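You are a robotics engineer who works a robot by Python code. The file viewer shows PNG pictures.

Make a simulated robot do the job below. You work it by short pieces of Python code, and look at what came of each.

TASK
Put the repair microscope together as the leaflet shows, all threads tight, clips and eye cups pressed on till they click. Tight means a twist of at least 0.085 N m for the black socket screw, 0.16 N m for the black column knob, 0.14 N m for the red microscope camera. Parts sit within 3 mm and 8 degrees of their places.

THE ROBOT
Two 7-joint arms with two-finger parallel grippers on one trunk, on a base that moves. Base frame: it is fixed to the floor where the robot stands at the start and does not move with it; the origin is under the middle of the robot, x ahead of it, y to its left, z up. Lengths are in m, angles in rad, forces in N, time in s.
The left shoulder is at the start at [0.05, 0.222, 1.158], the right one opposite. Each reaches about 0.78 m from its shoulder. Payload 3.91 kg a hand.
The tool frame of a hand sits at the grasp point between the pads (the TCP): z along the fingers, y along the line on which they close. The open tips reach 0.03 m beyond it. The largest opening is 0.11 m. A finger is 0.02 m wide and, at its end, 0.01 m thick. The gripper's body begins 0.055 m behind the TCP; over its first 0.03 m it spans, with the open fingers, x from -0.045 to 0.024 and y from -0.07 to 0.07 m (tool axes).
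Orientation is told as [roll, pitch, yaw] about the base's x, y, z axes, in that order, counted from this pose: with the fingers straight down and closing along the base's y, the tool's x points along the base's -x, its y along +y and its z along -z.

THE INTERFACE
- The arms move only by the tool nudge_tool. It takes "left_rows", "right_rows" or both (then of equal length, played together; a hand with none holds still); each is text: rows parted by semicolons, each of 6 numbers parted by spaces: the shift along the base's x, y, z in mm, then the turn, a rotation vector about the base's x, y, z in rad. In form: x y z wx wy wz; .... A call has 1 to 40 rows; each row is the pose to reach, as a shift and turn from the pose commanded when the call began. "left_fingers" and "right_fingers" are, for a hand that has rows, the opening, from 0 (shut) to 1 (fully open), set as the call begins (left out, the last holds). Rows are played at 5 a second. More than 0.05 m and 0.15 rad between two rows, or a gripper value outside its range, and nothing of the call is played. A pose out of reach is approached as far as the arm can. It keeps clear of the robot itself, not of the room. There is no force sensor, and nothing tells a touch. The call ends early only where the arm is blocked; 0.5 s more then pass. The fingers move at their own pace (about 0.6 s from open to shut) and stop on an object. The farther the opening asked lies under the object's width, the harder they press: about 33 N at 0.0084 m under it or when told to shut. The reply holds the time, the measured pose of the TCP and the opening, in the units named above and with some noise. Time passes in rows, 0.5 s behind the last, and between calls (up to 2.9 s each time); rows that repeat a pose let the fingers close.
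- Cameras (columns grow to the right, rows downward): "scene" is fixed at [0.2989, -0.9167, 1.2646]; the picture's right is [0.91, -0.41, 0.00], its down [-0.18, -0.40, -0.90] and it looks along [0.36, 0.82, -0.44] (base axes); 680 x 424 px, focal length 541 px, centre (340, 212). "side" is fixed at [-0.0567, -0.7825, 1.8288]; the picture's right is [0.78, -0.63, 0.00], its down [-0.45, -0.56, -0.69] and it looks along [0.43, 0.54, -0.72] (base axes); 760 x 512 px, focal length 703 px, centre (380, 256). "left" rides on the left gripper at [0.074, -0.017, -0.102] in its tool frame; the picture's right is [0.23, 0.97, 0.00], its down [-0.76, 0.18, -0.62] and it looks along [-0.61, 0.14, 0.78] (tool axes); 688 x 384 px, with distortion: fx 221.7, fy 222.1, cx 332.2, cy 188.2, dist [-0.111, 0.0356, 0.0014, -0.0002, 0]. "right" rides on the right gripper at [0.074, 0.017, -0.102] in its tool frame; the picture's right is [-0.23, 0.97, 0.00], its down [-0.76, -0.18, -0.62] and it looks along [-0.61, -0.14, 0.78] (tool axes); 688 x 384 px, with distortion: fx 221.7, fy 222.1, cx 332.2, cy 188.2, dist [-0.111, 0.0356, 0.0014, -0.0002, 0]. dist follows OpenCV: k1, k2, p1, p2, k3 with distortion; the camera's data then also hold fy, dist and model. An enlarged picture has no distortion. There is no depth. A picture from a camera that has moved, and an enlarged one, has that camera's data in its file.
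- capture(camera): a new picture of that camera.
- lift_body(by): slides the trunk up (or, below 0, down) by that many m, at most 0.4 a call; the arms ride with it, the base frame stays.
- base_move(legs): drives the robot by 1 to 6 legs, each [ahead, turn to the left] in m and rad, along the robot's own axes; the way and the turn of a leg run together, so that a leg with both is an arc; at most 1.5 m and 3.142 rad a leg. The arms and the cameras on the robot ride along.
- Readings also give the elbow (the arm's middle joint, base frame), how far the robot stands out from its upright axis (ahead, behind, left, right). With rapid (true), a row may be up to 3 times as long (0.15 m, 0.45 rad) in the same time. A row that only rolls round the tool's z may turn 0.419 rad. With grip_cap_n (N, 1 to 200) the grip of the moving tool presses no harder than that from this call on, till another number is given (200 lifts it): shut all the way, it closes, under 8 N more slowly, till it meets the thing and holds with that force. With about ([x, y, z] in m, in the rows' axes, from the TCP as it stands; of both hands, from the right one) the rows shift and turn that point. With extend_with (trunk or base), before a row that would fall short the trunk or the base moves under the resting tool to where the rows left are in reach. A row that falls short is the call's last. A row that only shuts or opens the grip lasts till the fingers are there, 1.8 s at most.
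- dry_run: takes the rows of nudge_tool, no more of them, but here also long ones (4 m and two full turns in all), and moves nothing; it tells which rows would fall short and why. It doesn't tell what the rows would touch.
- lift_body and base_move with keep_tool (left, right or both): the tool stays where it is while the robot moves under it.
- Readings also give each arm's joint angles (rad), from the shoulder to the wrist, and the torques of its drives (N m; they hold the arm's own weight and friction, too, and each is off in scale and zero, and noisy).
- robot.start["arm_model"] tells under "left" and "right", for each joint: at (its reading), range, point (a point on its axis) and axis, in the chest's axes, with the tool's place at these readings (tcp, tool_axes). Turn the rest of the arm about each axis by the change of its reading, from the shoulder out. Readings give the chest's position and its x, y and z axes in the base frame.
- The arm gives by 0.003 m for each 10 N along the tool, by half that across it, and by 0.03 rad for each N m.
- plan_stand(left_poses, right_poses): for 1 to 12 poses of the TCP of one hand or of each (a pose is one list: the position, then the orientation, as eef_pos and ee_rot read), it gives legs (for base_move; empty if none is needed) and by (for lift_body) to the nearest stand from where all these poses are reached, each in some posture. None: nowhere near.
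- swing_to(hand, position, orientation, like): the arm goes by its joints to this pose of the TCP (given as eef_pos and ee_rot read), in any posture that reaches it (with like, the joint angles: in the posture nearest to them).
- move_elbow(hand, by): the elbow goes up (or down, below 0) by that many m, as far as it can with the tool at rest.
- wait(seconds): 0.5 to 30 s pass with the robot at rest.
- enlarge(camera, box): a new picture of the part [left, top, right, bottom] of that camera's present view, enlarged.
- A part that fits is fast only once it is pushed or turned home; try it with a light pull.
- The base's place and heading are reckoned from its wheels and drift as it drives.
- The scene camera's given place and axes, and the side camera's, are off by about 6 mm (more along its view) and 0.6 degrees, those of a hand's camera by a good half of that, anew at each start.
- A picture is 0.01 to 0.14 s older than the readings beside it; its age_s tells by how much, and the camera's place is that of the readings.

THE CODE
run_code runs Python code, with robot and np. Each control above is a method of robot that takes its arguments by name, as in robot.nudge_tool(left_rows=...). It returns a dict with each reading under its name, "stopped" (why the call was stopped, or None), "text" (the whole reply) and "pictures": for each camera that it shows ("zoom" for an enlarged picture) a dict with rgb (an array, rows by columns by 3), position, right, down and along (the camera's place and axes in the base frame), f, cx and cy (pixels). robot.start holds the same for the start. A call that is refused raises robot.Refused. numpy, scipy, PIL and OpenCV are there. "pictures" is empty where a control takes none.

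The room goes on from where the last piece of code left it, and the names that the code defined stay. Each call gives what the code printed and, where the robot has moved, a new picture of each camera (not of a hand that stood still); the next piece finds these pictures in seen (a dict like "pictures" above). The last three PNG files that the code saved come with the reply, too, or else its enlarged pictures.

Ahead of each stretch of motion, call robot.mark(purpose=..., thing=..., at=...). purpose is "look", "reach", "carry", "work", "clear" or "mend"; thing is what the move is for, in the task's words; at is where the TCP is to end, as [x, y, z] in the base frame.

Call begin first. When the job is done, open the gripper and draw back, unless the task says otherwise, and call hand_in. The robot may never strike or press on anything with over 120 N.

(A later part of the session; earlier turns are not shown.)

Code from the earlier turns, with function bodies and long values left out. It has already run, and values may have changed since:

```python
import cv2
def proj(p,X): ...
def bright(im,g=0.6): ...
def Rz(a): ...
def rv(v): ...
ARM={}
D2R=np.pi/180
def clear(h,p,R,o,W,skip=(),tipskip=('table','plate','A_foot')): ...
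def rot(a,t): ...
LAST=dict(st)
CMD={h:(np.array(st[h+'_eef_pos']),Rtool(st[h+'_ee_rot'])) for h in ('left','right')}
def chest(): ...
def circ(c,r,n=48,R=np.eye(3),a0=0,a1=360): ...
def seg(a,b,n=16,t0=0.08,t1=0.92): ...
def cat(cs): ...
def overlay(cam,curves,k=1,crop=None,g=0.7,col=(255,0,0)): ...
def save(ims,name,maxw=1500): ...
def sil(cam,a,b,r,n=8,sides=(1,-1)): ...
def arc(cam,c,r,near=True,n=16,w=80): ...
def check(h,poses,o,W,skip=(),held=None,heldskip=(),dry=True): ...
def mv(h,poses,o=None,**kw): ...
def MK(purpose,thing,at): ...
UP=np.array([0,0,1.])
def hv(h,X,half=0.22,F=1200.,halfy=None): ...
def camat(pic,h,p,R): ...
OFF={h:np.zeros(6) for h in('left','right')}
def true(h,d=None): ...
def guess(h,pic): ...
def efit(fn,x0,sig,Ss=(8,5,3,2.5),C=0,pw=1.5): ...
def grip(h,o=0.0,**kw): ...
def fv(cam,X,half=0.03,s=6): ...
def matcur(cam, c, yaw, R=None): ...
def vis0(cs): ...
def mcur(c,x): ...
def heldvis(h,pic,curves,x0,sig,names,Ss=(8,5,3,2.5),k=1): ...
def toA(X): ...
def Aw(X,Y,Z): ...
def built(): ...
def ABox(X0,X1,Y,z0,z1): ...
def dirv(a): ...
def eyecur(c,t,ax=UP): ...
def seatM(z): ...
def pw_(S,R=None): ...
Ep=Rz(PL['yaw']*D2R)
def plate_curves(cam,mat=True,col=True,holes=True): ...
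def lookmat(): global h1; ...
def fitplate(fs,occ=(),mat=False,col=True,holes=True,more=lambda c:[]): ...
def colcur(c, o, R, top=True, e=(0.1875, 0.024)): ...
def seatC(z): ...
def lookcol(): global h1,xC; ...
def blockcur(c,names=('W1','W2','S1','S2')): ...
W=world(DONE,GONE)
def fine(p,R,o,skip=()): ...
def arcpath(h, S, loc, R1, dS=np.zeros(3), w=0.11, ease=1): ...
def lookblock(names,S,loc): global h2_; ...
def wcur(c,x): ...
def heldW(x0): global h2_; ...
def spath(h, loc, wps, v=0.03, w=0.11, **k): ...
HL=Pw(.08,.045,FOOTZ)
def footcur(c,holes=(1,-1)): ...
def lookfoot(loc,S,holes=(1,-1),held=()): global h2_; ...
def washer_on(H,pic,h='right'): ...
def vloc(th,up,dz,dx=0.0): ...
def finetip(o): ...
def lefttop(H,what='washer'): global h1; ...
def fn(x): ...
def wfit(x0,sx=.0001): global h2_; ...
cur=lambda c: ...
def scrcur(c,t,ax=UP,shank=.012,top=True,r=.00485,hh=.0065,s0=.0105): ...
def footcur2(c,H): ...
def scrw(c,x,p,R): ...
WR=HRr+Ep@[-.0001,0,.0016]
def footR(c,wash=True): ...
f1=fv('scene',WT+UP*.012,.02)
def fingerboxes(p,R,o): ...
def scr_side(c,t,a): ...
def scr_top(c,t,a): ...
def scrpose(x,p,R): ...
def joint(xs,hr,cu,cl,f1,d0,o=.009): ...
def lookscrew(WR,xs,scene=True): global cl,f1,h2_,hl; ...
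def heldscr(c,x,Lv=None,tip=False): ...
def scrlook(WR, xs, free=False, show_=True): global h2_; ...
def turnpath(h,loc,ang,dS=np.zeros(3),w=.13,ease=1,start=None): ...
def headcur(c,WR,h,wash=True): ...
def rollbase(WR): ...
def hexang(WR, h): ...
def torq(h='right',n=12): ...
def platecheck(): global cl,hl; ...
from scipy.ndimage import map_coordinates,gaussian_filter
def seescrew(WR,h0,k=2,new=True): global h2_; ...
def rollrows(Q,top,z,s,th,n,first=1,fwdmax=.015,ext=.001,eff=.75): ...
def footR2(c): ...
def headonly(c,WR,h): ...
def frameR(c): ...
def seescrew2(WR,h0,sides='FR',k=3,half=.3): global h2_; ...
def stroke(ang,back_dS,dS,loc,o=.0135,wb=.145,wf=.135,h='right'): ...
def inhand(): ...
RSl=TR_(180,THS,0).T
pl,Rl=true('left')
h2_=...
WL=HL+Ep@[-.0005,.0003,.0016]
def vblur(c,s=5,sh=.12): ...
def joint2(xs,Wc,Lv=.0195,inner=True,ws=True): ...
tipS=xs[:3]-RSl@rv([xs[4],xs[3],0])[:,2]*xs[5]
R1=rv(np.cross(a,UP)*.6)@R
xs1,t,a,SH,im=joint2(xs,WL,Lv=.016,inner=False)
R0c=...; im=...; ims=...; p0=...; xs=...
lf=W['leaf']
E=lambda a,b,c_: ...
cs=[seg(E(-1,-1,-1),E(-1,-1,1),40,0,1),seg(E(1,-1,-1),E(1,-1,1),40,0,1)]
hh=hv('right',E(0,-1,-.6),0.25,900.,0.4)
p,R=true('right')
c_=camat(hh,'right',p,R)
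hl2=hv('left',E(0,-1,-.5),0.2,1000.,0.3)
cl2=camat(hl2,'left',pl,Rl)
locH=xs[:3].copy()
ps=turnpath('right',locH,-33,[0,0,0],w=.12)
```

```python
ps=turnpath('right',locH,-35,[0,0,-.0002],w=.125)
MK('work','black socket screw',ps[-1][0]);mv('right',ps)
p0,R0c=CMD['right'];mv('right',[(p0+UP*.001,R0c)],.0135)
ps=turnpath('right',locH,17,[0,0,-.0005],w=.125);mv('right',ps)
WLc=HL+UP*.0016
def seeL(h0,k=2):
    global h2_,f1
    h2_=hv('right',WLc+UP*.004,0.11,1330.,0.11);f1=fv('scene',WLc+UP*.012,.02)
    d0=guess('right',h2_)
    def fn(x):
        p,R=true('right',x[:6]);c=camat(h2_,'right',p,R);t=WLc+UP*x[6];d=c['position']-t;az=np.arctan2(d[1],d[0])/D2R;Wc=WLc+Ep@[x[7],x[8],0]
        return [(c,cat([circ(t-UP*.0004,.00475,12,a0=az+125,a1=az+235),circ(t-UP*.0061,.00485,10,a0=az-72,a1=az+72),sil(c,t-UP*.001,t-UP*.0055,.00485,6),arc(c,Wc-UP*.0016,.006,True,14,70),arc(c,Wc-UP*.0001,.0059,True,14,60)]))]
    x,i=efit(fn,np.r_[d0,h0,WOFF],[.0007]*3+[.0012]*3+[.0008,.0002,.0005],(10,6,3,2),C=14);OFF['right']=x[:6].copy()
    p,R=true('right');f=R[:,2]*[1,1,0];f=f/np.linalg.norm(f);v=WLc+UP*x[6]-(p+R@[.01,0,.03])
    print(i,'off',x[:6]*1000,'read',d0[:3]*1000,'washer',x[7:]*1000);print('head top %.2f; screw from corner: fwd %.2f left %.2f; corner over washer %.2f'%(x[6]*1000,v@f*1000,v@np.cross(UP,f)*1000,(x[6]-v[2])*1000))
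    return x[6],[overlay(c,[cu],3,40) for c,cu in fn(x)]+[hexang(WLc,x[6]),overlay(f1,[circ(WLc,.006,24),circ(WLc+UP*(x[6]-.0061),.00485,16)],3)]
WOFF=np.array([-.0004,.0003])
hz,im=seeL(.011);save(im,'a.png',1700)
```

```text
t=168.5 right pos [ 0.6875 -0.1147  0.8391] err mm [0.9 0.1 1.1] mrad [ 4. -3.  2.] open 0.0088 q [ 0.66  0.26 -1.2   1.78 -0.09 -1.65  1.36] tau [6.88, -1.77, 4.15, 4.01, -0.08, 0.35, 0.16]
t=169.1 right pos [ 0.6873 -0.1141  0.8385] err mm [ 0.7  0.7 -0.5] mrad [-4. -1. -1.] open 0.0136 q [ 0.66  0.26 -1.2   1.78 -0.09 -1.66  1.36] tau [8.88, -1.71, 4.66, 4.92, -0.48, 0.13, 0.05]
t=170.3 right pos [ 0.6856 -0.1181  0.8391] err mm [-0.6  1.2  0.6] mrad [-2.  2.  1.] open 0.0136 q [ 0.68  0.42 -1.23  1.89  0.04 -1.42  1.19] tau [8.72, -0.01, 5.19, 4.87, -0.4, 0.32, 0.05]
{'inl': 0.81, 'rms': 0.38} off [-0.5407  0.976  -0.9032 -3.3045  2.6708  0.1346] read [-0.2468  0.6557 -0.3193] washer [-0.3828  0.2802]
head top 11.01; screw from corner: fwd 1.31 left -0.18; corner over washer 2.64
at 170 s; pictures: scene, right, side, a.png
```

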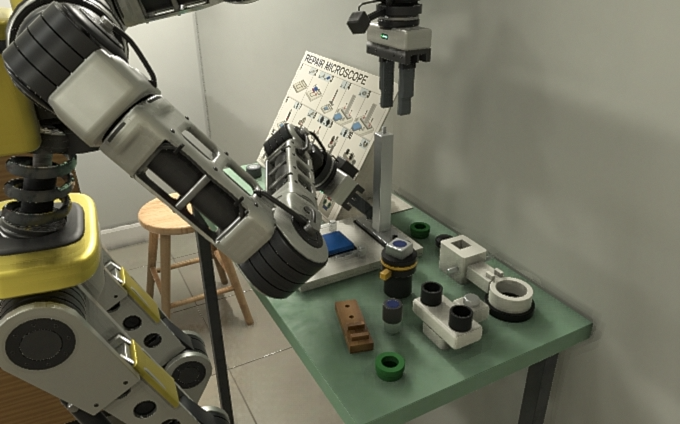

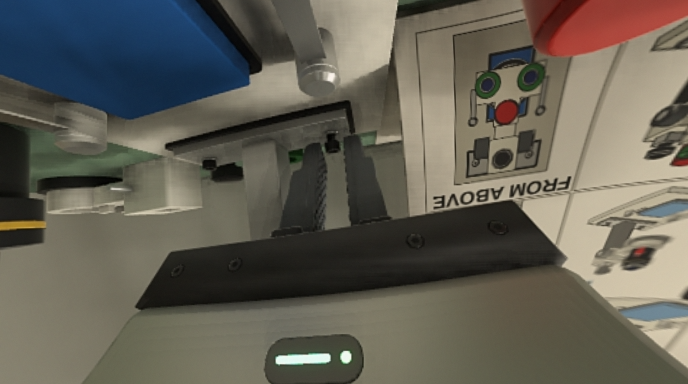

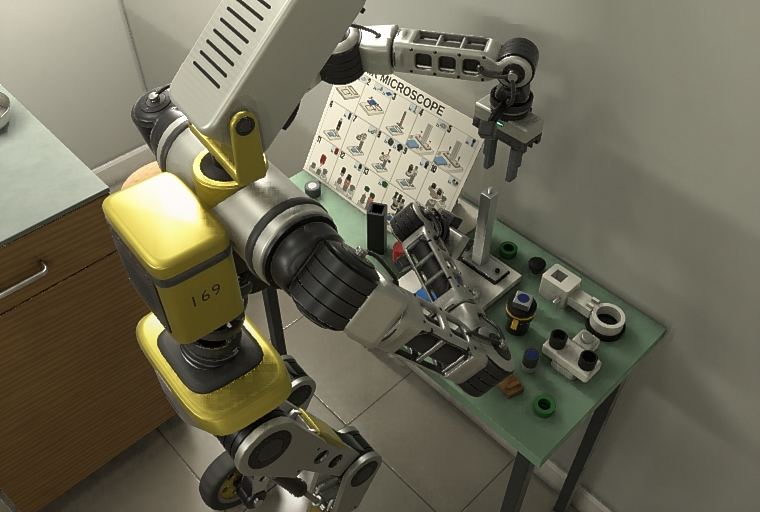

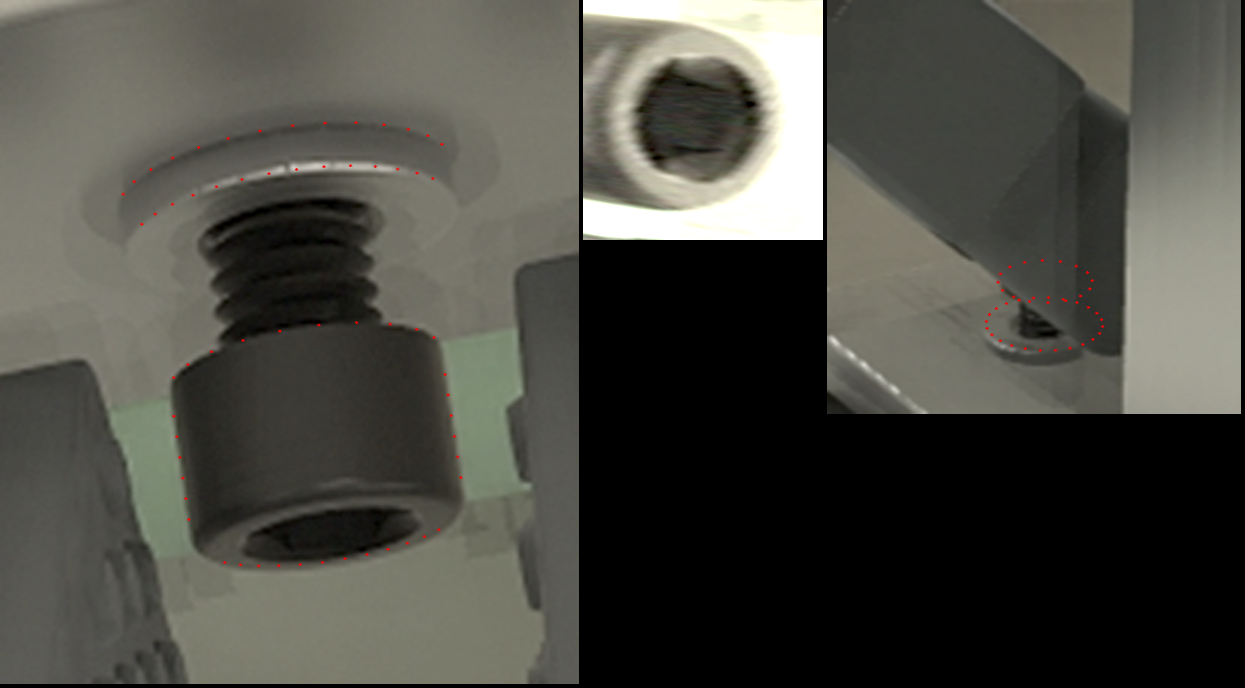

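```python
OFF['right']=np.array([-.0001,.0005,-.0009,-.002,.002,.001]);Q=rollbase(WLc)
def rollrows2(Q,top,z,s,th,n,first=1,x0=None,ext=.0006,eff=.85,cap=.008,zf=.0007,zb=-.0004):
    ps=[];t=np.tan(th*D2R);side=first;xl=x0
    for k in range(n):
        d=top-z-.0017;a=min(d/t,cap)+ext;b=-min(d*t,cap)-ext
        x1=a if side>0 else b;zz=z+(zb if side>0 else zf)
        ps+=[Q(xl,side*s,z),Q(xl,side*s,z),Q((xl+x1)/2,side*s,zz),Q(x1,side*s,zz),Q(x1,side*s,zz)]
        top=max(.0061,top-eff*max(abs(x1-xl)-.0015,0)/.0305*.001);side=-side;xl=x1
    return ps,xl,top,side
s=.008;z=.0013
ps,xl,tp,side=rollrows2(Q,.011,z,s,45,2,first=1,x0=-.002)
ps=[Q(-.002,0,z)]+ps;print(xl,tp)
mv('right',ps)
hz,im=seeL(tp);save(im,'a.png',1700)
```

```text
-0.00834639344262295 0.010315920182746572
t=172.7 right pos [ 0.6938 -0.1211  0.8382] err mm [-2.1  5.3  0.4] mrad [ 8.  6. 10.] open 0.015 q [ 0.68  0.43 -1.21  1.87  0.06 -1.38  1.17] tau [9.55, 3.02, 6.4, 2.46, -1.4, -0.96, 0.07]
{'inl': 0.77, 'rms': 0.41} off [-2.5864  5.4057 -0.2778  7.2697  7.2207 10.1635] read [-2.6889  5.2444 -0.3865] washer [-0.4153  0.3034]
head top 10.70; screw from corner: fwd -6.02 left 2.65; corner over washer 2.56
at 173 s; pictures: scene, right, side, a.png
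```

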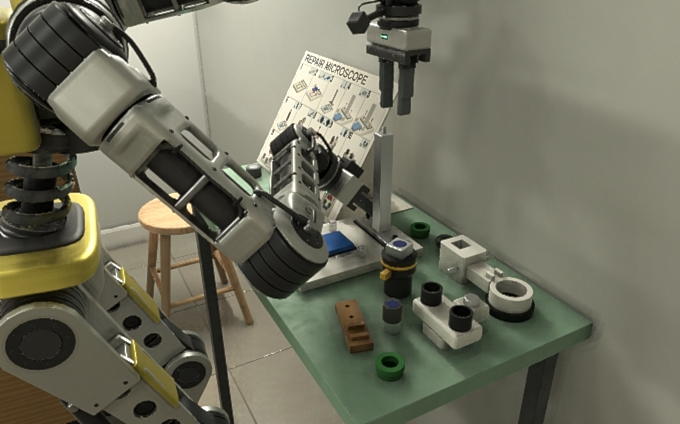

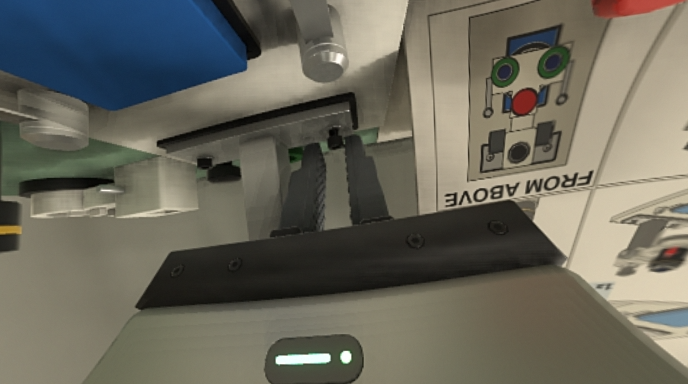

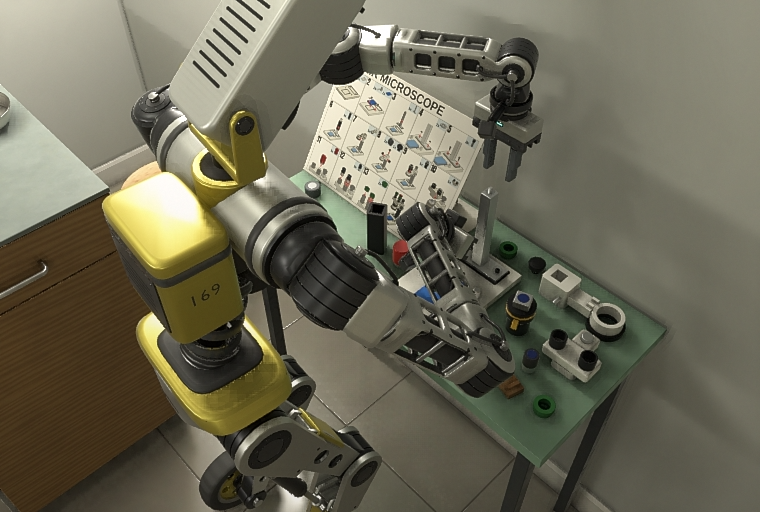

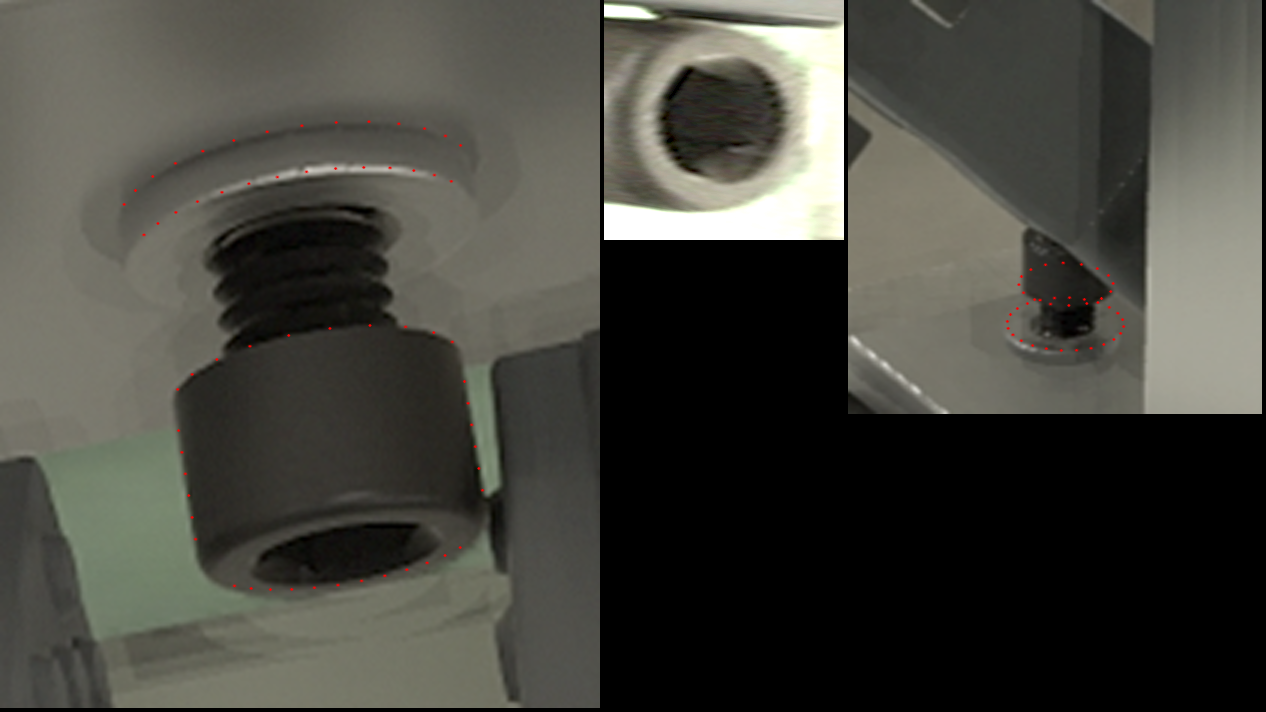

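```python
s=.0092;z=.0012
ps,xl,tp,side=rollrows2(Q,hz,z,s,45,8,first=side,x0=xl+.001,ext=.0016,eff=.7,zf=0,zb=-.0003);print(xl,tp)
mv('right',ps)
hz,im=seeL(tp);save(im,'a.png',1700)
```

```text
-0.006969420824748834 0.007976894124056949
t=180.9 right pos [ 0.6927 -0.1213  0.8369] err mm [-2.   6.4 -0.1] mrad [12.  5. 15.] open 0.0148 q [ 0.69  0.44 -1.22  1.88  0.07 -1.38  1.18] tau [9.63, 4.42, 6.65, 1.78, -1.54, -1.5, 0.01]
{'inl': 0.6, 'rms': 0.34} off [-2.7912  5.9834 -1.5617 11.3273  6.1679 14.3491] read [-2.1789  6.2771 -0.3007] washer [-0.3477  0.305 ]
head top 7.61; screw from corner: fwd -4.48 left 3.09; corner over washer 0.49
at 181 s; pictures: scene, side, a.png
```

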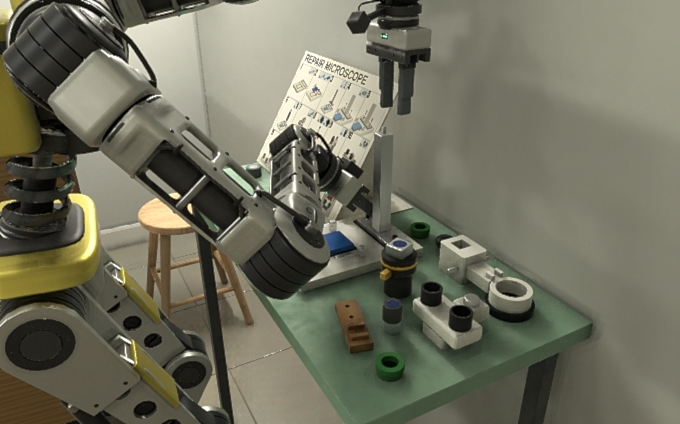

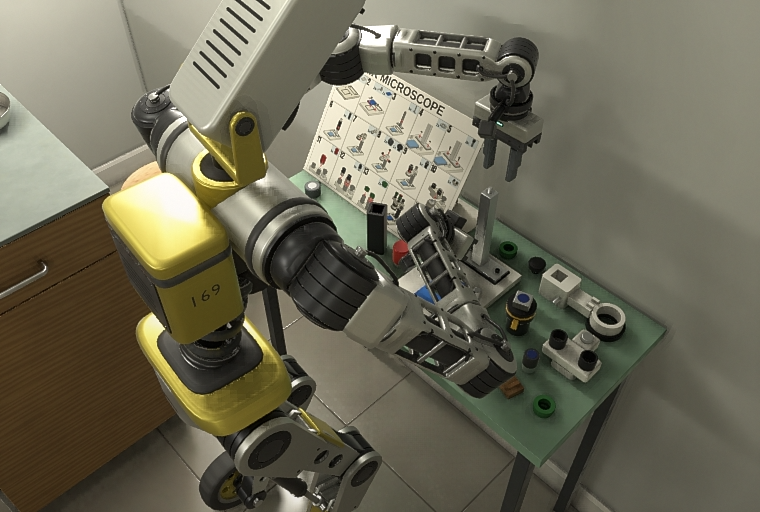

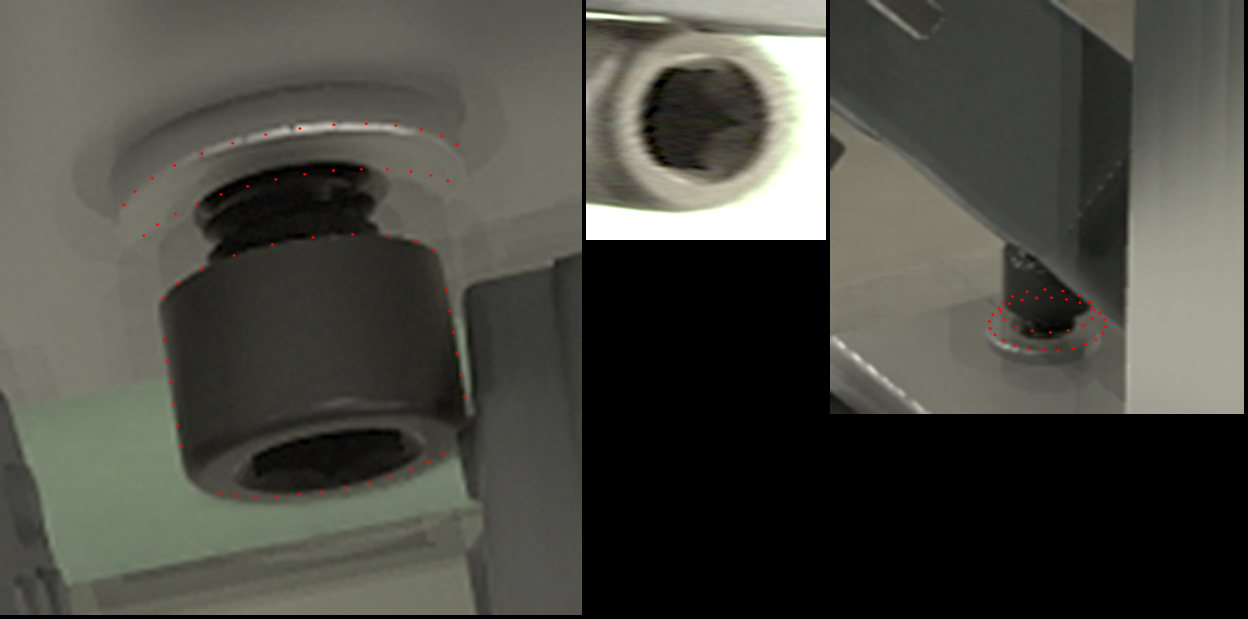

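```python
def gapL(k=2):
    # height of the head from the bright top edge of the washer and the head's lower rim, along the middle of the picture
    global h2_
    h2_=hv('right',WLc+UP*.004,0.11,1330.,0.11);p,R=true('right',guess('right',h2_));c=camat(h2_,'right',p,R)
    G=gaussian_filter(h2_['rgb'].astype(float).mean(2),.8);az=np.arctan2(*(c['position']-WLc)[[1,0]])/D2R
    def prof(cs,du,dv,mode):
        P,Tn=cat(cs);uv=proj(c,P);U=uv[None,None]+np.stack(np.meshgrid(du,dv,indexing='ij'),-1)[:,:,None];s_=lambda d:np.log(map_coordinates(G,[U[...,1]+d,U[...,0]],order=1,mode='nearest')+5).mean(-1)
        return s_(0)-.5*(s_(2.5)+s_(-2.5)) if mode=='ridge' else (s_(-1.5)-s_(1.5))*mode
    du=np.arange(-20,21.);dv=np.arange(-30,30,.25)
    A=prof([circ(WLc+Ep@[*WOFF,0]-UP*.0001,.0059,30,a0=az-45,a1=az+45)],du,dv,'ridge');i,j=np.unravel_index(A.argmax(),A.shape)
    dv2=np.arange(-45,45,.25);t=WLc+UP*.008
    B=prof([circ(t-UP*.0061,.00485,8,a0=az-68,a1=az-42),circ(t-UP*.0061,.00485,8,a0=az+42,a1=az+68)],du,dv2,1);i2,j2=np.unravel_index(B.argmax(),B.shape)
    sc=(proj(c,t+UP*.001)-proj(c,t))[1];h=.008+(dv2[j2]-dv[j])/sc*.001
    print('head top %.2f'%(h*1000),(du[i],dv[j]),(du[i2],dv2[j2]));return h,cv2.resize(bright(h2_['rgb'],.7),None,fx=k,fy=k,interpolation=cv2.INTER_CUBIC)
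hz,im=gapL();ims=[im]
def half(Q,xl,top,z,s,side,ext=.0016,v=.004,zb=-.0003):
    d=min(top-z-.0017,.008);x1=side*(d+ext);zz=z+(zb if side>0 else 0);n=int(np.ceil(abs(x1-xl)/v))
    return [Q(xl,side*s,z)]*2+[Q(xl+(x1-xl)*u,side*s,zz) for u in np.arange(1,n+1)/n],x1
for k in range(2):
    ps,xl=half(Q,xl,hz,z,s,side,v=.003);mv('right',ps);side=-side
    hz,im=gapL();ims.append(im)
save(ims,'a.png',1800)
```

```text
head top 9.10 (np.float64(1.0), np.float64(0.0)) (np.float64(5.0), np.float64(10.5))
t=182.8 right pos [ 0.6798 -0.1157  0.8343] err mm [ 1.1 -5.4 -2.4] mrad [-14.   1. -14.] open 0.0147 q [ 0.68  0.4  -1.25  1.89  0.02 -1.45  1.21] tau [7.71, -5.25, 3.89, 6.97, 0.27, 1.83, 0.1]
head top 9.08 (np.float64(-7.0), np.float64(-6.25)) (np.float64(-4.0), np.float64(3.25))
t=184.8 right pos [ 0.6931 -0.1216  0.8376] err mm [-2.4  6.   0.6] mrad [10.  7. 12.] open 0.0148 q [ 0.68  0.44 -1.22  1.88  0.07 -1.38  1.18] tau [10.15, 4.14, 6.96, 1.93, -1.64, -1.3, 0.02]
head top 9.02 (np.float64(-3.0), np.float64(6.75)) (np.float64(1.0), np.float64(16.5))
at 185 s; pictures: scene, side, a.png
```

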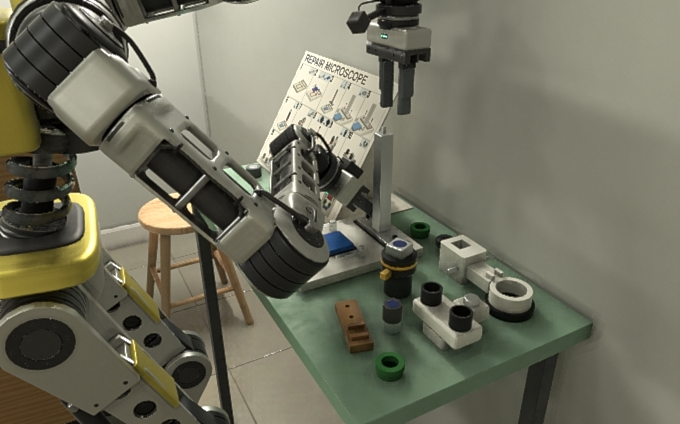

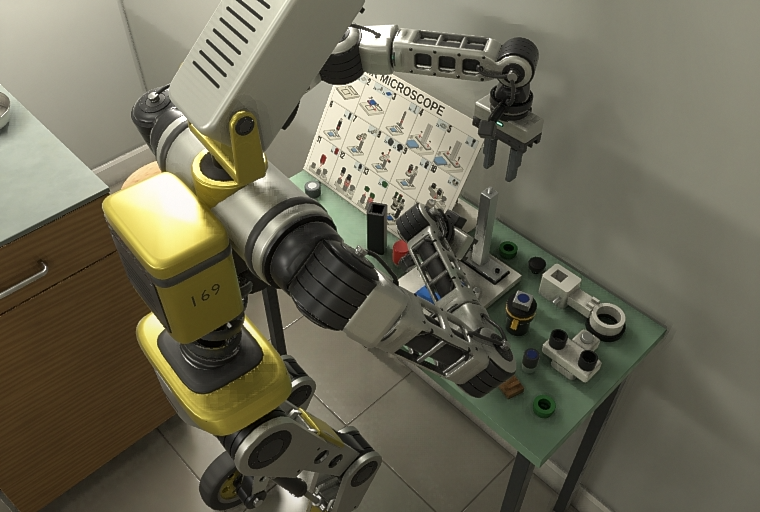

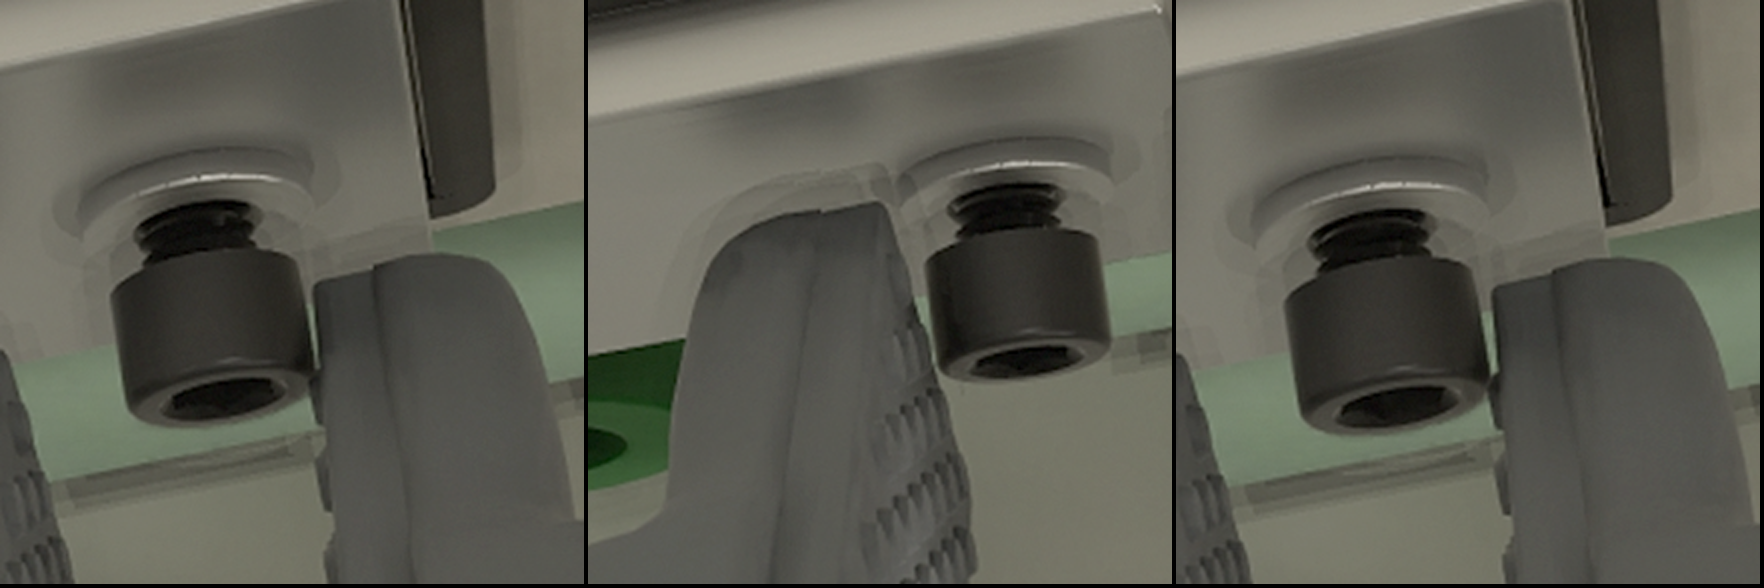

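```python
def jacF(h,q,X):
    m=ARM[h];ch=chest();R=np.eye(3);t=np.zeros(3);A=[];P=[]
    for i in range(7):
        a=R@m['ax'][i];p=R@m['pt'][i]+t;A.append(a);P.append(p)
        Ri=rot(a,q[i]-m['at'][i]);R=Ri@R;t=Ri@(t-p)+p
    Rc_=Rz(ch[3]);A=np.array(A)@Rc_.T;P=np.array(P)@Rc_.T+ch[:3]
    return np.cross(A,X-P),A
def force(h,tau,tau0,X,q=None):
    J,A=jacF(h,LAST[h+'_joint angles'] if q is None else q,X);w=1/np.array([.5,.5,.35,.35,.12,.12,.06])
    F,*_=np.linalg.lstsq(J*w[:,None],-(np.array(tau)-tau0)*w,rcond=None);return F,(-(np.array(tau)-tau0)-J@F)
t0=np.array([8.72,-0.01,5.19,4.5,-0.45,0.3,0.08]);f=-dirv(185);l=np.cross(UP,f)
for tau in ([9.55, 3.02, 6.4, 2.46, -1.4, -0.96, 0.07],[9.63, 4.42, 6.65, 1.78, -1.54, -1.5, 0.01],[7.71, -5.25, 3.89, 6.97, 0.27, 1.83, 0.1],[10.15, 4.14, 6.96, 1.93, -1.64, -1.3, 0.02]):
    F,r=force('right',tau,t0,WLc+UP*.007);print('on hand: fwd %.1f left %.1f up %.1f'%(F@f,F@l,F[2]),np.round(r,2))
t0=np.array([10.3,2.4,6.35,3.1,0.28,0.35,0.12]);f=-dirv(250);l=np.cross(UP,f)
for tau in ([9.35, 1.9, 5.96, 4.28, 0.85, 0.14, 0.15],[8.44, 2.45, 5.53, 4.19, 0.88, -0.25, 0.17],[7.66, 2.28, 4.9, 4.38, 1.17, -0.57, 0.08],[7.39, 2.3, 4.66, 4.97, 1.32, -0.68, 0.12]):
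    F,r=force('right',tau,t0,WR+UP*.007,[0.96,0.77,-1.21,1.64,1.35,-1.09,-0.47]);print('right hole, on hand: fwd %.1f left %.1f up %.1f'%(F@f,F@l,F[2]),np.round(r,2))
```

```text
on hand: fwd -1.7 left 6.7 up -0.5 [ 0.16  0.66  0.22  0.11  0.1   0.08 -0.05]
on hand: fwd -1.3 left 9.3 up -0.5 [ 0.03  0.67  0.21  0.13  0.08  0.07 -0.02]
on hand: fwd 1.4 left -8.2 up -0.4 [0.47 0.59 0.01 0.07 0.09 0.04 0.06]
on hand: fwd -2.2 left 8.7 up -0.9 [-0.04  0.61  0.16  0.13  0.06  0.07 -0.02]
right hole, on hand: fwd 0.1 left -3.2 up -0.9 [ 0.33 -0.31 -0.08 -0.15  0.   -0.04 -0.01]
right hole, on hand: fwd 1.6 left -4.1 up -0.5 [ 0.56 -0.33 -0.21 -0.17  0.01 -0.04 -0.01]
right hole, on hand: fwd 2.2 left -5.9 up -0.1 [ 0.53 -0.32 -0.23 -0.03 -0.03 -0.03  0.09]
right hole, on hand: fwd 2.5 left -7.1 up -0.6 [ 0.58 -0.5  -0.16 -0.28  0.01 -0.05  0.06]
at 185 s; pictures: none, as the robot has not moved
```

```python
MK('look','black socket screw',Q(0,0,.0012)[0])
mv('right',[Q(-.005,0,.0012),Q(-.0035,0,.0012)])
t0=np.array(LAST['right_joint torques']);grip('right',0.0,grip_cap_n=12);t0=(t0+LAST['right_joint torques'])/2
f=-dirv(185);l=np.cross(UP,f)
def headinhand():
    hh=hv('right',WLc+UP*.005,0.11,1330.,0.11);p,R=true('right',guess('right',hh));v=WLc-(p+R@[.01,0,.03]);return v@f*1000,-v[2]*1000,hh
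print(headinhand()[:2]);ims=[]
for dx in (-.0005,.0025,.0055,.008):
    mv('right',[Q(dx,0,.0012)],quiet=True)
    F,r=force('right',LAST['right_joint torques'],t0,WLc+UP*.006);a_,b_,hh=headinhand();ims.append(bright(hh['rgb'],.7))
    print('cmd dx %.1f: read dx %.1f z %.1f  force fwd %.1f left %.1f up %.1f'%(dx*1000,a_,b_,F@f,F@l,F[2]),np.round(r,2),LAST['right_opening'])
    if F@f>12: break
save(ims,'a.png')
```

```text
t=185.5 right pos [ 0.6901 -0.1185  0.8377] err mm [-0.5  0.2  0.7] mrad [-1.  2.  1.] open 0.0136 q [ 0.68  0.41 -1.22  1.87  0.04 -1.4   1.18] tau [8.26, -0.81, 4.8, 4.79, -0.57, 0.14, 0.13]
t=186.3 right pos [ 0.69   -0.1188  0.8376] err mm [-0.6 -0.1  0.6] mrad [-2.  2. -0.] open 0.0091 q [ 0.68  0.41 -1.22  1.87  0.04 -1.41  1.18] tau [8.58, -1.38, 4.8, 4.85, -0.35, 0.45, 0.1]
(np.float64(-2.9511292739149804), np.float64(2.5413641256323283))
cmd dx -0.5: read dx -3.0 z 2.3  force fwd 4.2 left -0.6 up -0.4 [ 0.44 -0.73  0.1  -0.26  0.06 -0.08 -0.02] 0.0091
cmd dx 2.5: read dx -1.9 z 1.5  force fwd 7.3 left 0.3 up -1.3 [ 0.5  -0.83  0.02 -0.29  0.04 -0.1   0.  ] 0.0096
cmd dx 5.5: read dx 1.9 z 3.0  force fwd 8.0 left 0.8 up -0.2 [ 0.41 -0.74  0.05 -0.25  0.04 -0.08 -0.  ] 0.0096
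cmd dx 8.0: read dx 5.8 z 3.3  force fwd 3.8 left 0.0 up 0.4 [ 0.24 -0.43 -0.14 -0.13 -0.01 -0.05  0.03] 0.0076
at 189 s; pictures: scene, right, side, a.png
```

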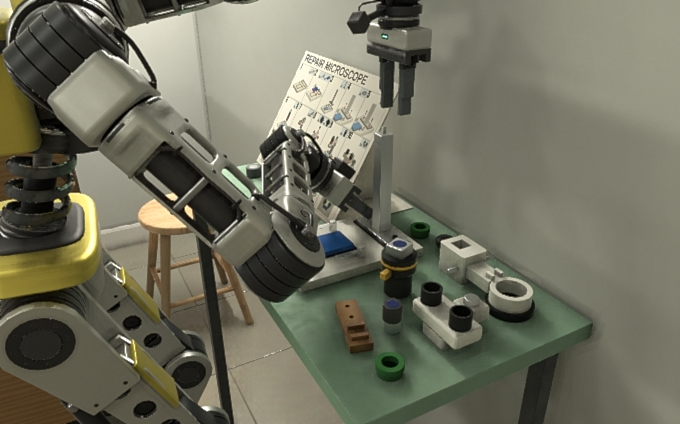

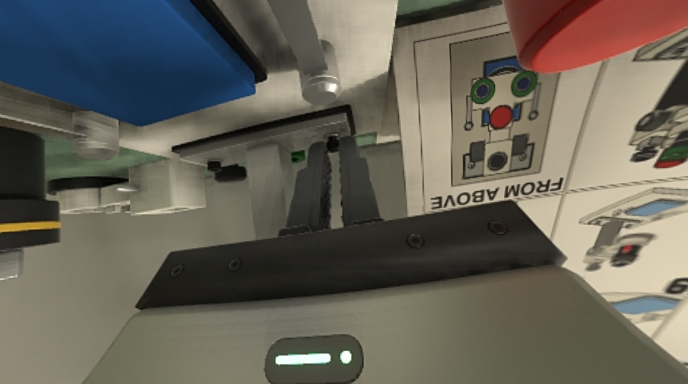

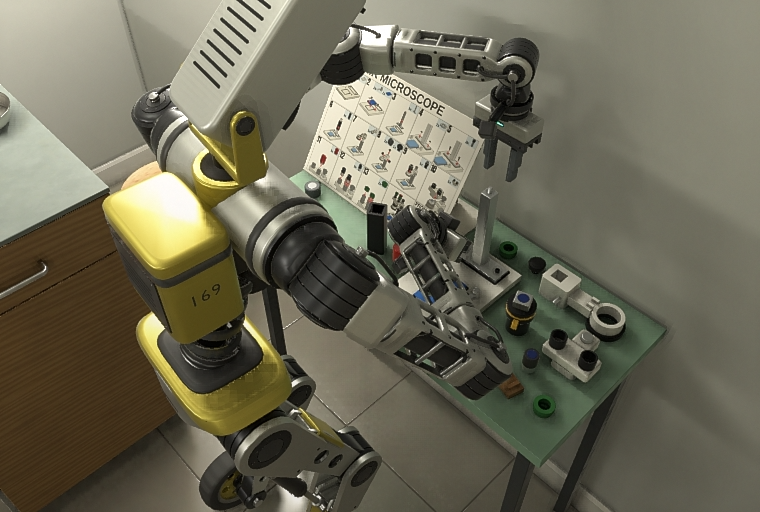

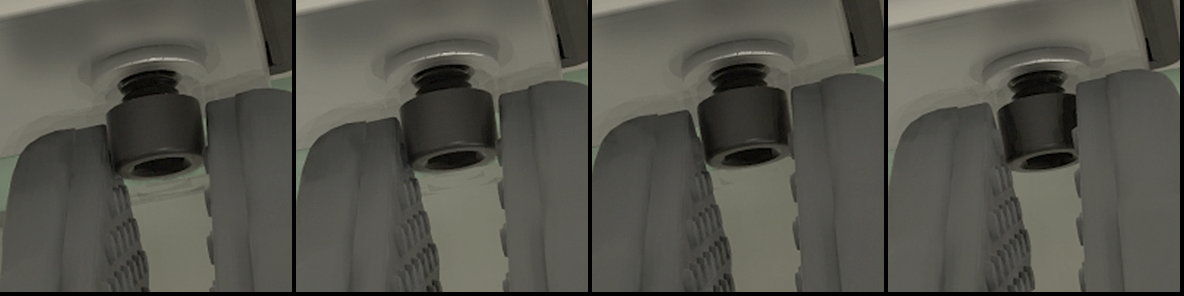

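```python
def rollrows3(Q,top,z,s,n,side,xl,ext=.002,ov=.0021,eff=.7,kz=.2):
    ps=[]
    for k in range(n):
        x1=side*(min(top-z-ov,.008)+ext);zz=z+side*kz*(s-.0027)
        ps+=[Q(xl,side*s,zz),Q(xl,side*s,zz),Q((xl+x1)/2,side*s,zz),Q(x1,side*s,zz),Q(x1,side*s,zz)]
        top=max(.0061,top-eff*max(abs(x1-xl)-.004,0)/.0305*.001);side=-side;xl=x1
    return ps,xl,top,side
MK('work','black socket screw',Q(0,0,.001)[0])
mv('right',[Q(.006,0,.001),Q(.006,0,.001)],.0135,grip_cap_n=200)
s=.012;z=.0008
ps,xl,tp,side=rollrows3(Q,.009,z,s,4,-1,.006);print(tp)
mv('right',ps);hz,im=gapL()
t0=np.array([8.72,-0.01,5.19,4.5,-0.45,0.3,0.08]);F,r=force('right',LAST['right_joint torques'],t0,WLc+UP*.007);print(F@f,F@l,F[2])
x,im2=platecheck();save([im]+im2,'a.png')
```

```text
t=189.4 right pos [ 0.6807 -0.1183  0.8371] err mm [-0.4  1.1  0.3] mrad [ 5. -2.  5.] open 0.0135 q [ 0.66  0.43 -1.23  1.91  0.02 -1.41  1.19] tau [8.35, -0.57, 5.23, 4.49, -0.4, 0.33, 0.04]
0.007979746830211324
t=193.5 right pos [ 0.6887 -0.1049  0.8415] err mm [9.7 2.6 3. ] mrad [  7. -26.   4.] open 0.0132 q [ 0.68  0.38 -1.24  1.87  0.   -1.42  1.2 ] tau [-0.21, 0.68, -0.47, 5.44, 2.5, -1.76, 0.34]
head top 8.67 (np.float64(-4.0), np.float64(9.5)) (np.float64(-4.0), np.float64(15.75))
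19.86782014766712 2.86029485755792 3.4366897399126453
plate shift mm [-0.97 -0.3   3.76] {'inl': 1.0, 'rms': 0.33}
at 194 s; pictures: scene, right, side, a.png
```

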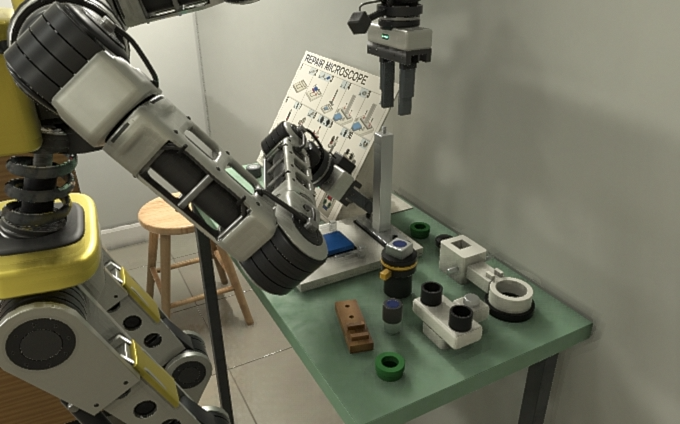

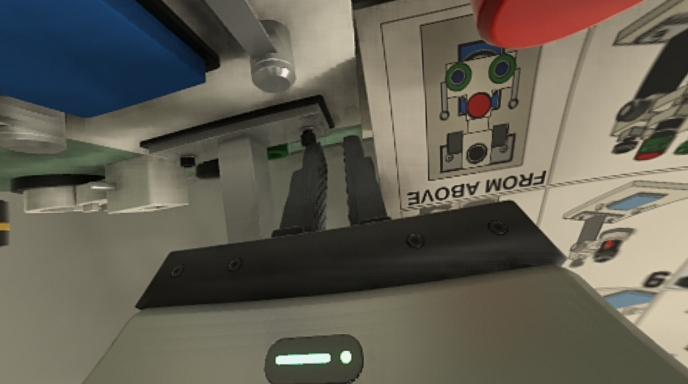

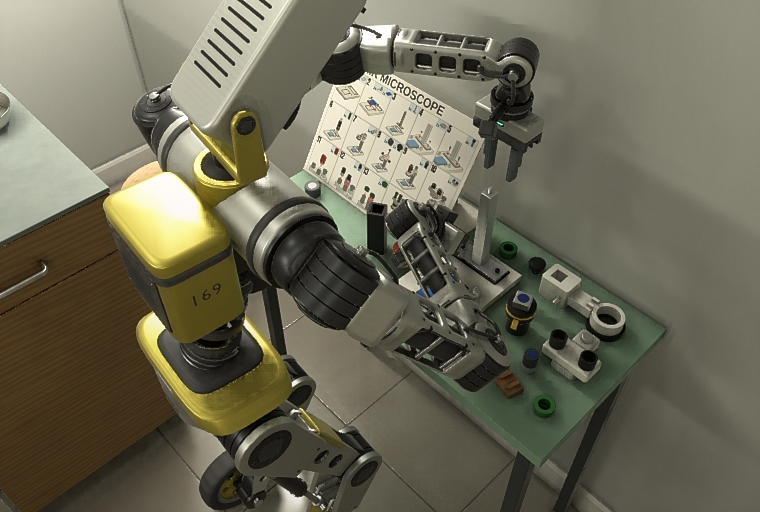

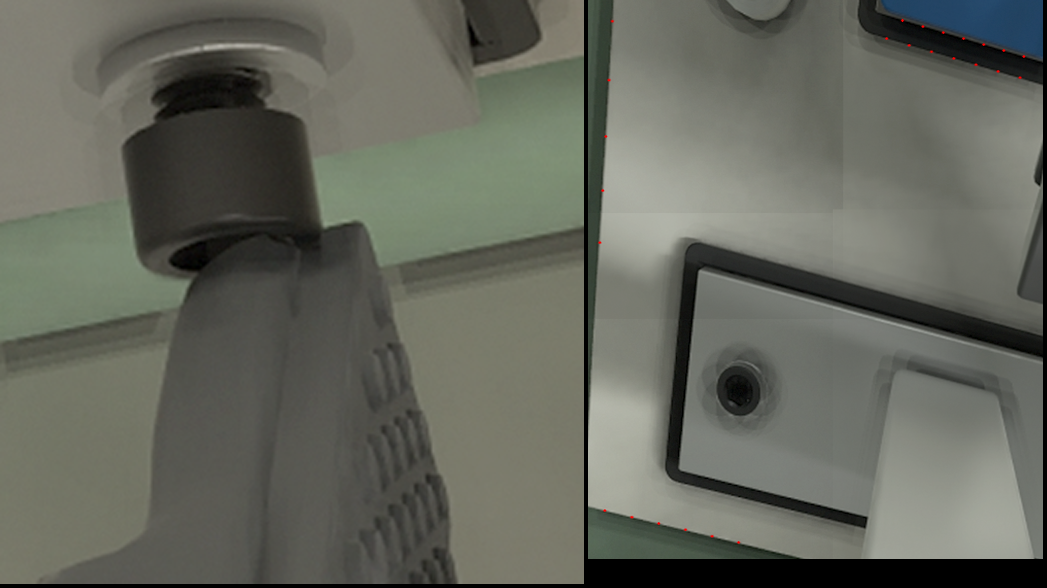

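```python
p0,R0c=CMD['right'];pa=p0+np.array([.0095,.002,.003])
MK('mend','black socket screw',Q(0,0,.001)[0])
mv('right',[(pa,R0c),(pa+UP*.004,R0c),(pa+UP*.005,R0c)],.0135)
mv('right',[Q(-.001,.006,.0115),Q(0,0,.0115),Q(0,0,.011),Q(0,0,.005),Q(0,0,.002)])
hz,im=gapL();hz2,im2=seeL(hz);x,im3=platecheck();save([im]+im2,'a.png',1800)
```

```text
t=194.6 right pos [ 0.6882 -0.1046  0.8467] err mm [-0.3  0.9  0.2] mrad [-1.  2. -1.] open 0.0139 q [ 0.7   0.37 -1.22  1.87  0.04 -1.45  1.18] tau [8.69, -0.87, 4.99, 4.49, -0.54, 0.27, 0.09]
t=196.1 right pos [ 0.687  -0.1193  0.8378] err mm [-0.1 -0.3 -0. ] mrad [-1.  2. -1.] open 0.0139 q [ 0.68  0.42 -1.23  1.89  0.04 -1.41  1.2 ] tau [8.3, -0.11, 5.0, 4.69, -0.52, 0.24, 0.07]
head top 8.65 (np.float64(-6.0), np.float64(9.0)) (np.float64(-5.0), np.float64(15.0))
{'inl': 0.77, 'rms': 0.43} off [-0.2376  0.515  -1.249  -0.7666  2.7434 -0.7155] read [ 0.1873 -0.2525 -0.5464] washer [-0.3761  0.3747]
head top 8.58; screw from corner: fwd 0.16 left -0.04; corner over washer 1.64
plate shift mm [-0.02  0.21  2.29] {'inl': 1.0, 'rms': 0.2}
at 196 s; pictures: scene, right, side, a.png
```

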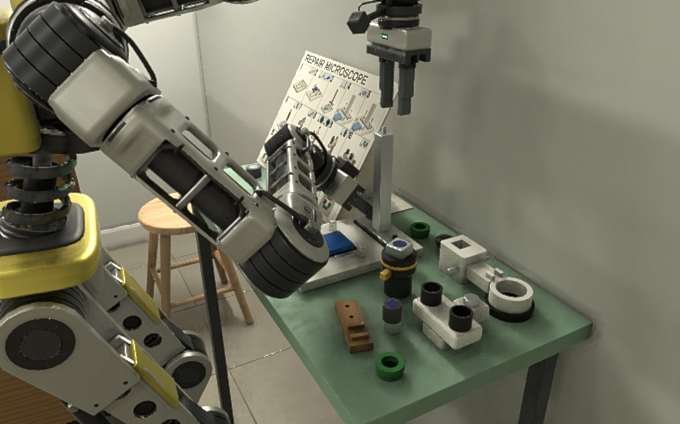

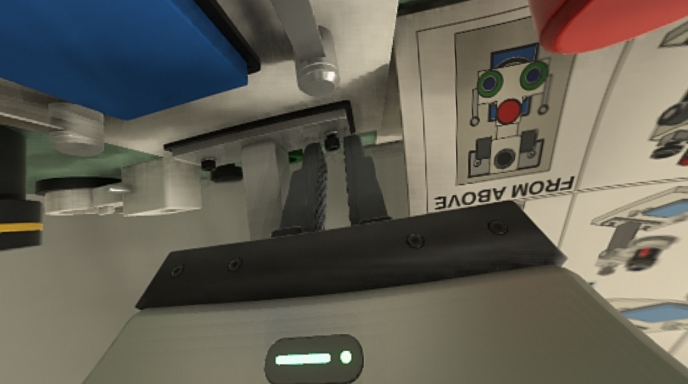

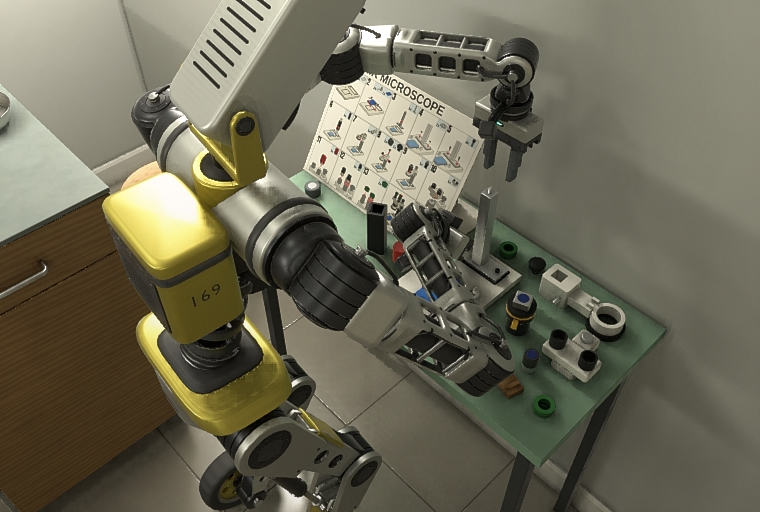

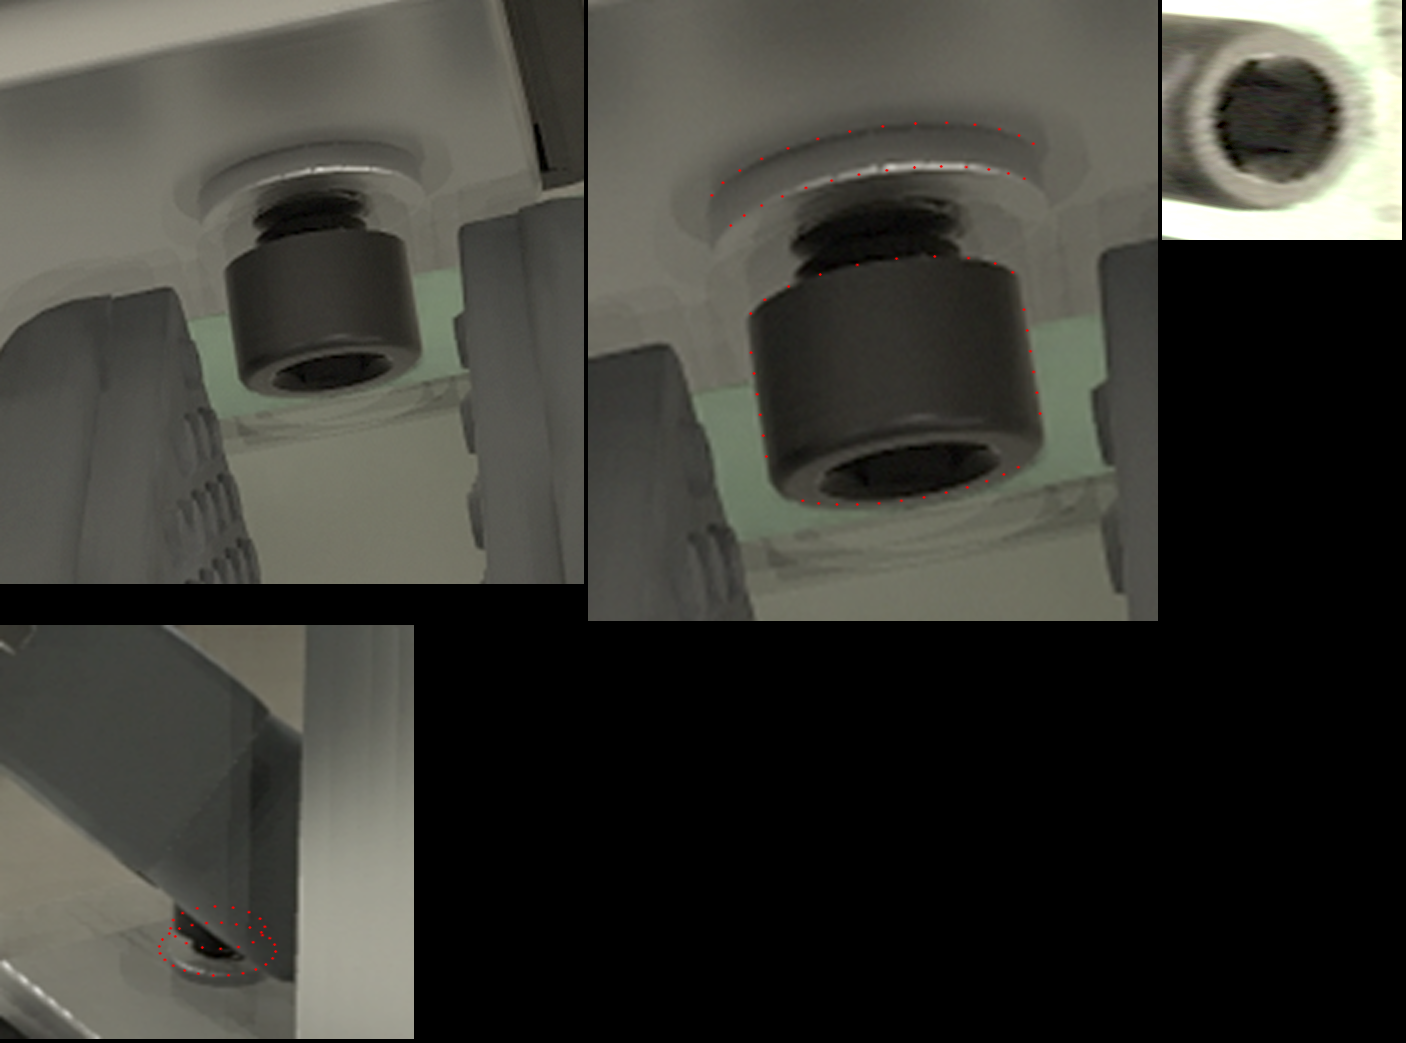

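```python
p,R=true('right');cor=np.array([.01,0,.03]);p0,R0c=CMD['right']
Sax=p0+R0c@cor+(WLc+UP*.001-(p+R@cor))   # commanded place of the fingertip corner: on the screw's axis
phi_now=np.arctan2(-R[1,2],-R[0,2])/D2R%360;print(phi_now)
def RA(phi): Rr=Rz((phi-phi_now)*D2R)@R0c;return (Sax-Rr@cor,Rr)
prof=np.cumsum([.11,.147,.147,.147,.112]);prof/=prof[-1]
P0,P1=206.,168.
print([clear('right',RA(a_)[0]+OFF['right'][:3],RA(a_)[1],.0135,W) for a_ in (P0,P1)])
MK('work','black socket screw',RA(P1)[0])
mv('right',[RA(phi_now+(P0-phi_now)*u) for u in (.3,.68,1)],quiet=True)
def ratchet(n,last_back=True):
    for k in range(n):
        mv('right',[RA(P0+(P1-P0)*u) for u in prof],0.0,quiet=k<n-1)
        if LAST['stopped']: return
        if k<n-1 or last_back: mv('right',[RA(P1+(P0-P1)*u) for u in prof],.0135,quiet=k<n-1)
        if LAST['stopped']: return
h0_,im0=gapL();ratchet(3);hz,im=gapL();hz2,im2=seeL(hz);save([im0,im]+im2[:1],'a.png',1800)
```

```text
183.85802520034346
[(np.float64(5.7), 'finger', 'A_column'), (np.float64(5.2), 'finger', 'leaf')]
head top 8.57 (np.float64(-7.0), np.float64(8.25)) (np.float64(-1.0), np.float64(13.5))
t=204.2 right pos [ 0.6874 -0.1149  0.838 ] err mm [-0.2  0.1  0.8] mrad [-3. -2. -6.] open 0.0082 q [ 0.66  0.27 -1.21  1.78 -0.08 -1.64  1.36] tau [7.23, -1.83, 4.25, 4.27, -0.18, 0.35, 0.1]
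t=205.5 right pos [ 0.6894 -0.1247  0.8362] err mm [ 0.8 -0.3 -1. ] mrad [2. 0. 1.] open 0.0136 q [ 0.74  0.61 -1.26  1.92  0.28 -1.04  0.89] tau [8.85, 1.31, 5.36, 4.09, -0.26, 0.49, 0.04]
head top 8.32 (np.float64(-14.0), np.float64(9.25)) (np.float64(-9.0), np.float64(12.25))
{'inl': 0.71, 'rms': 0.41} off [-0.1036  0.253  -1.292   0.2143  0.3356  0.1627] read [ 0.6669 -0.6271 -0.6999] washer [-0.3695 -0.0046]
head top 8.33; screw from corner: fwd -0.08 left 0.29; corner over washer 0.99
at 205 s; pictures: scene, right, side, a.png
```

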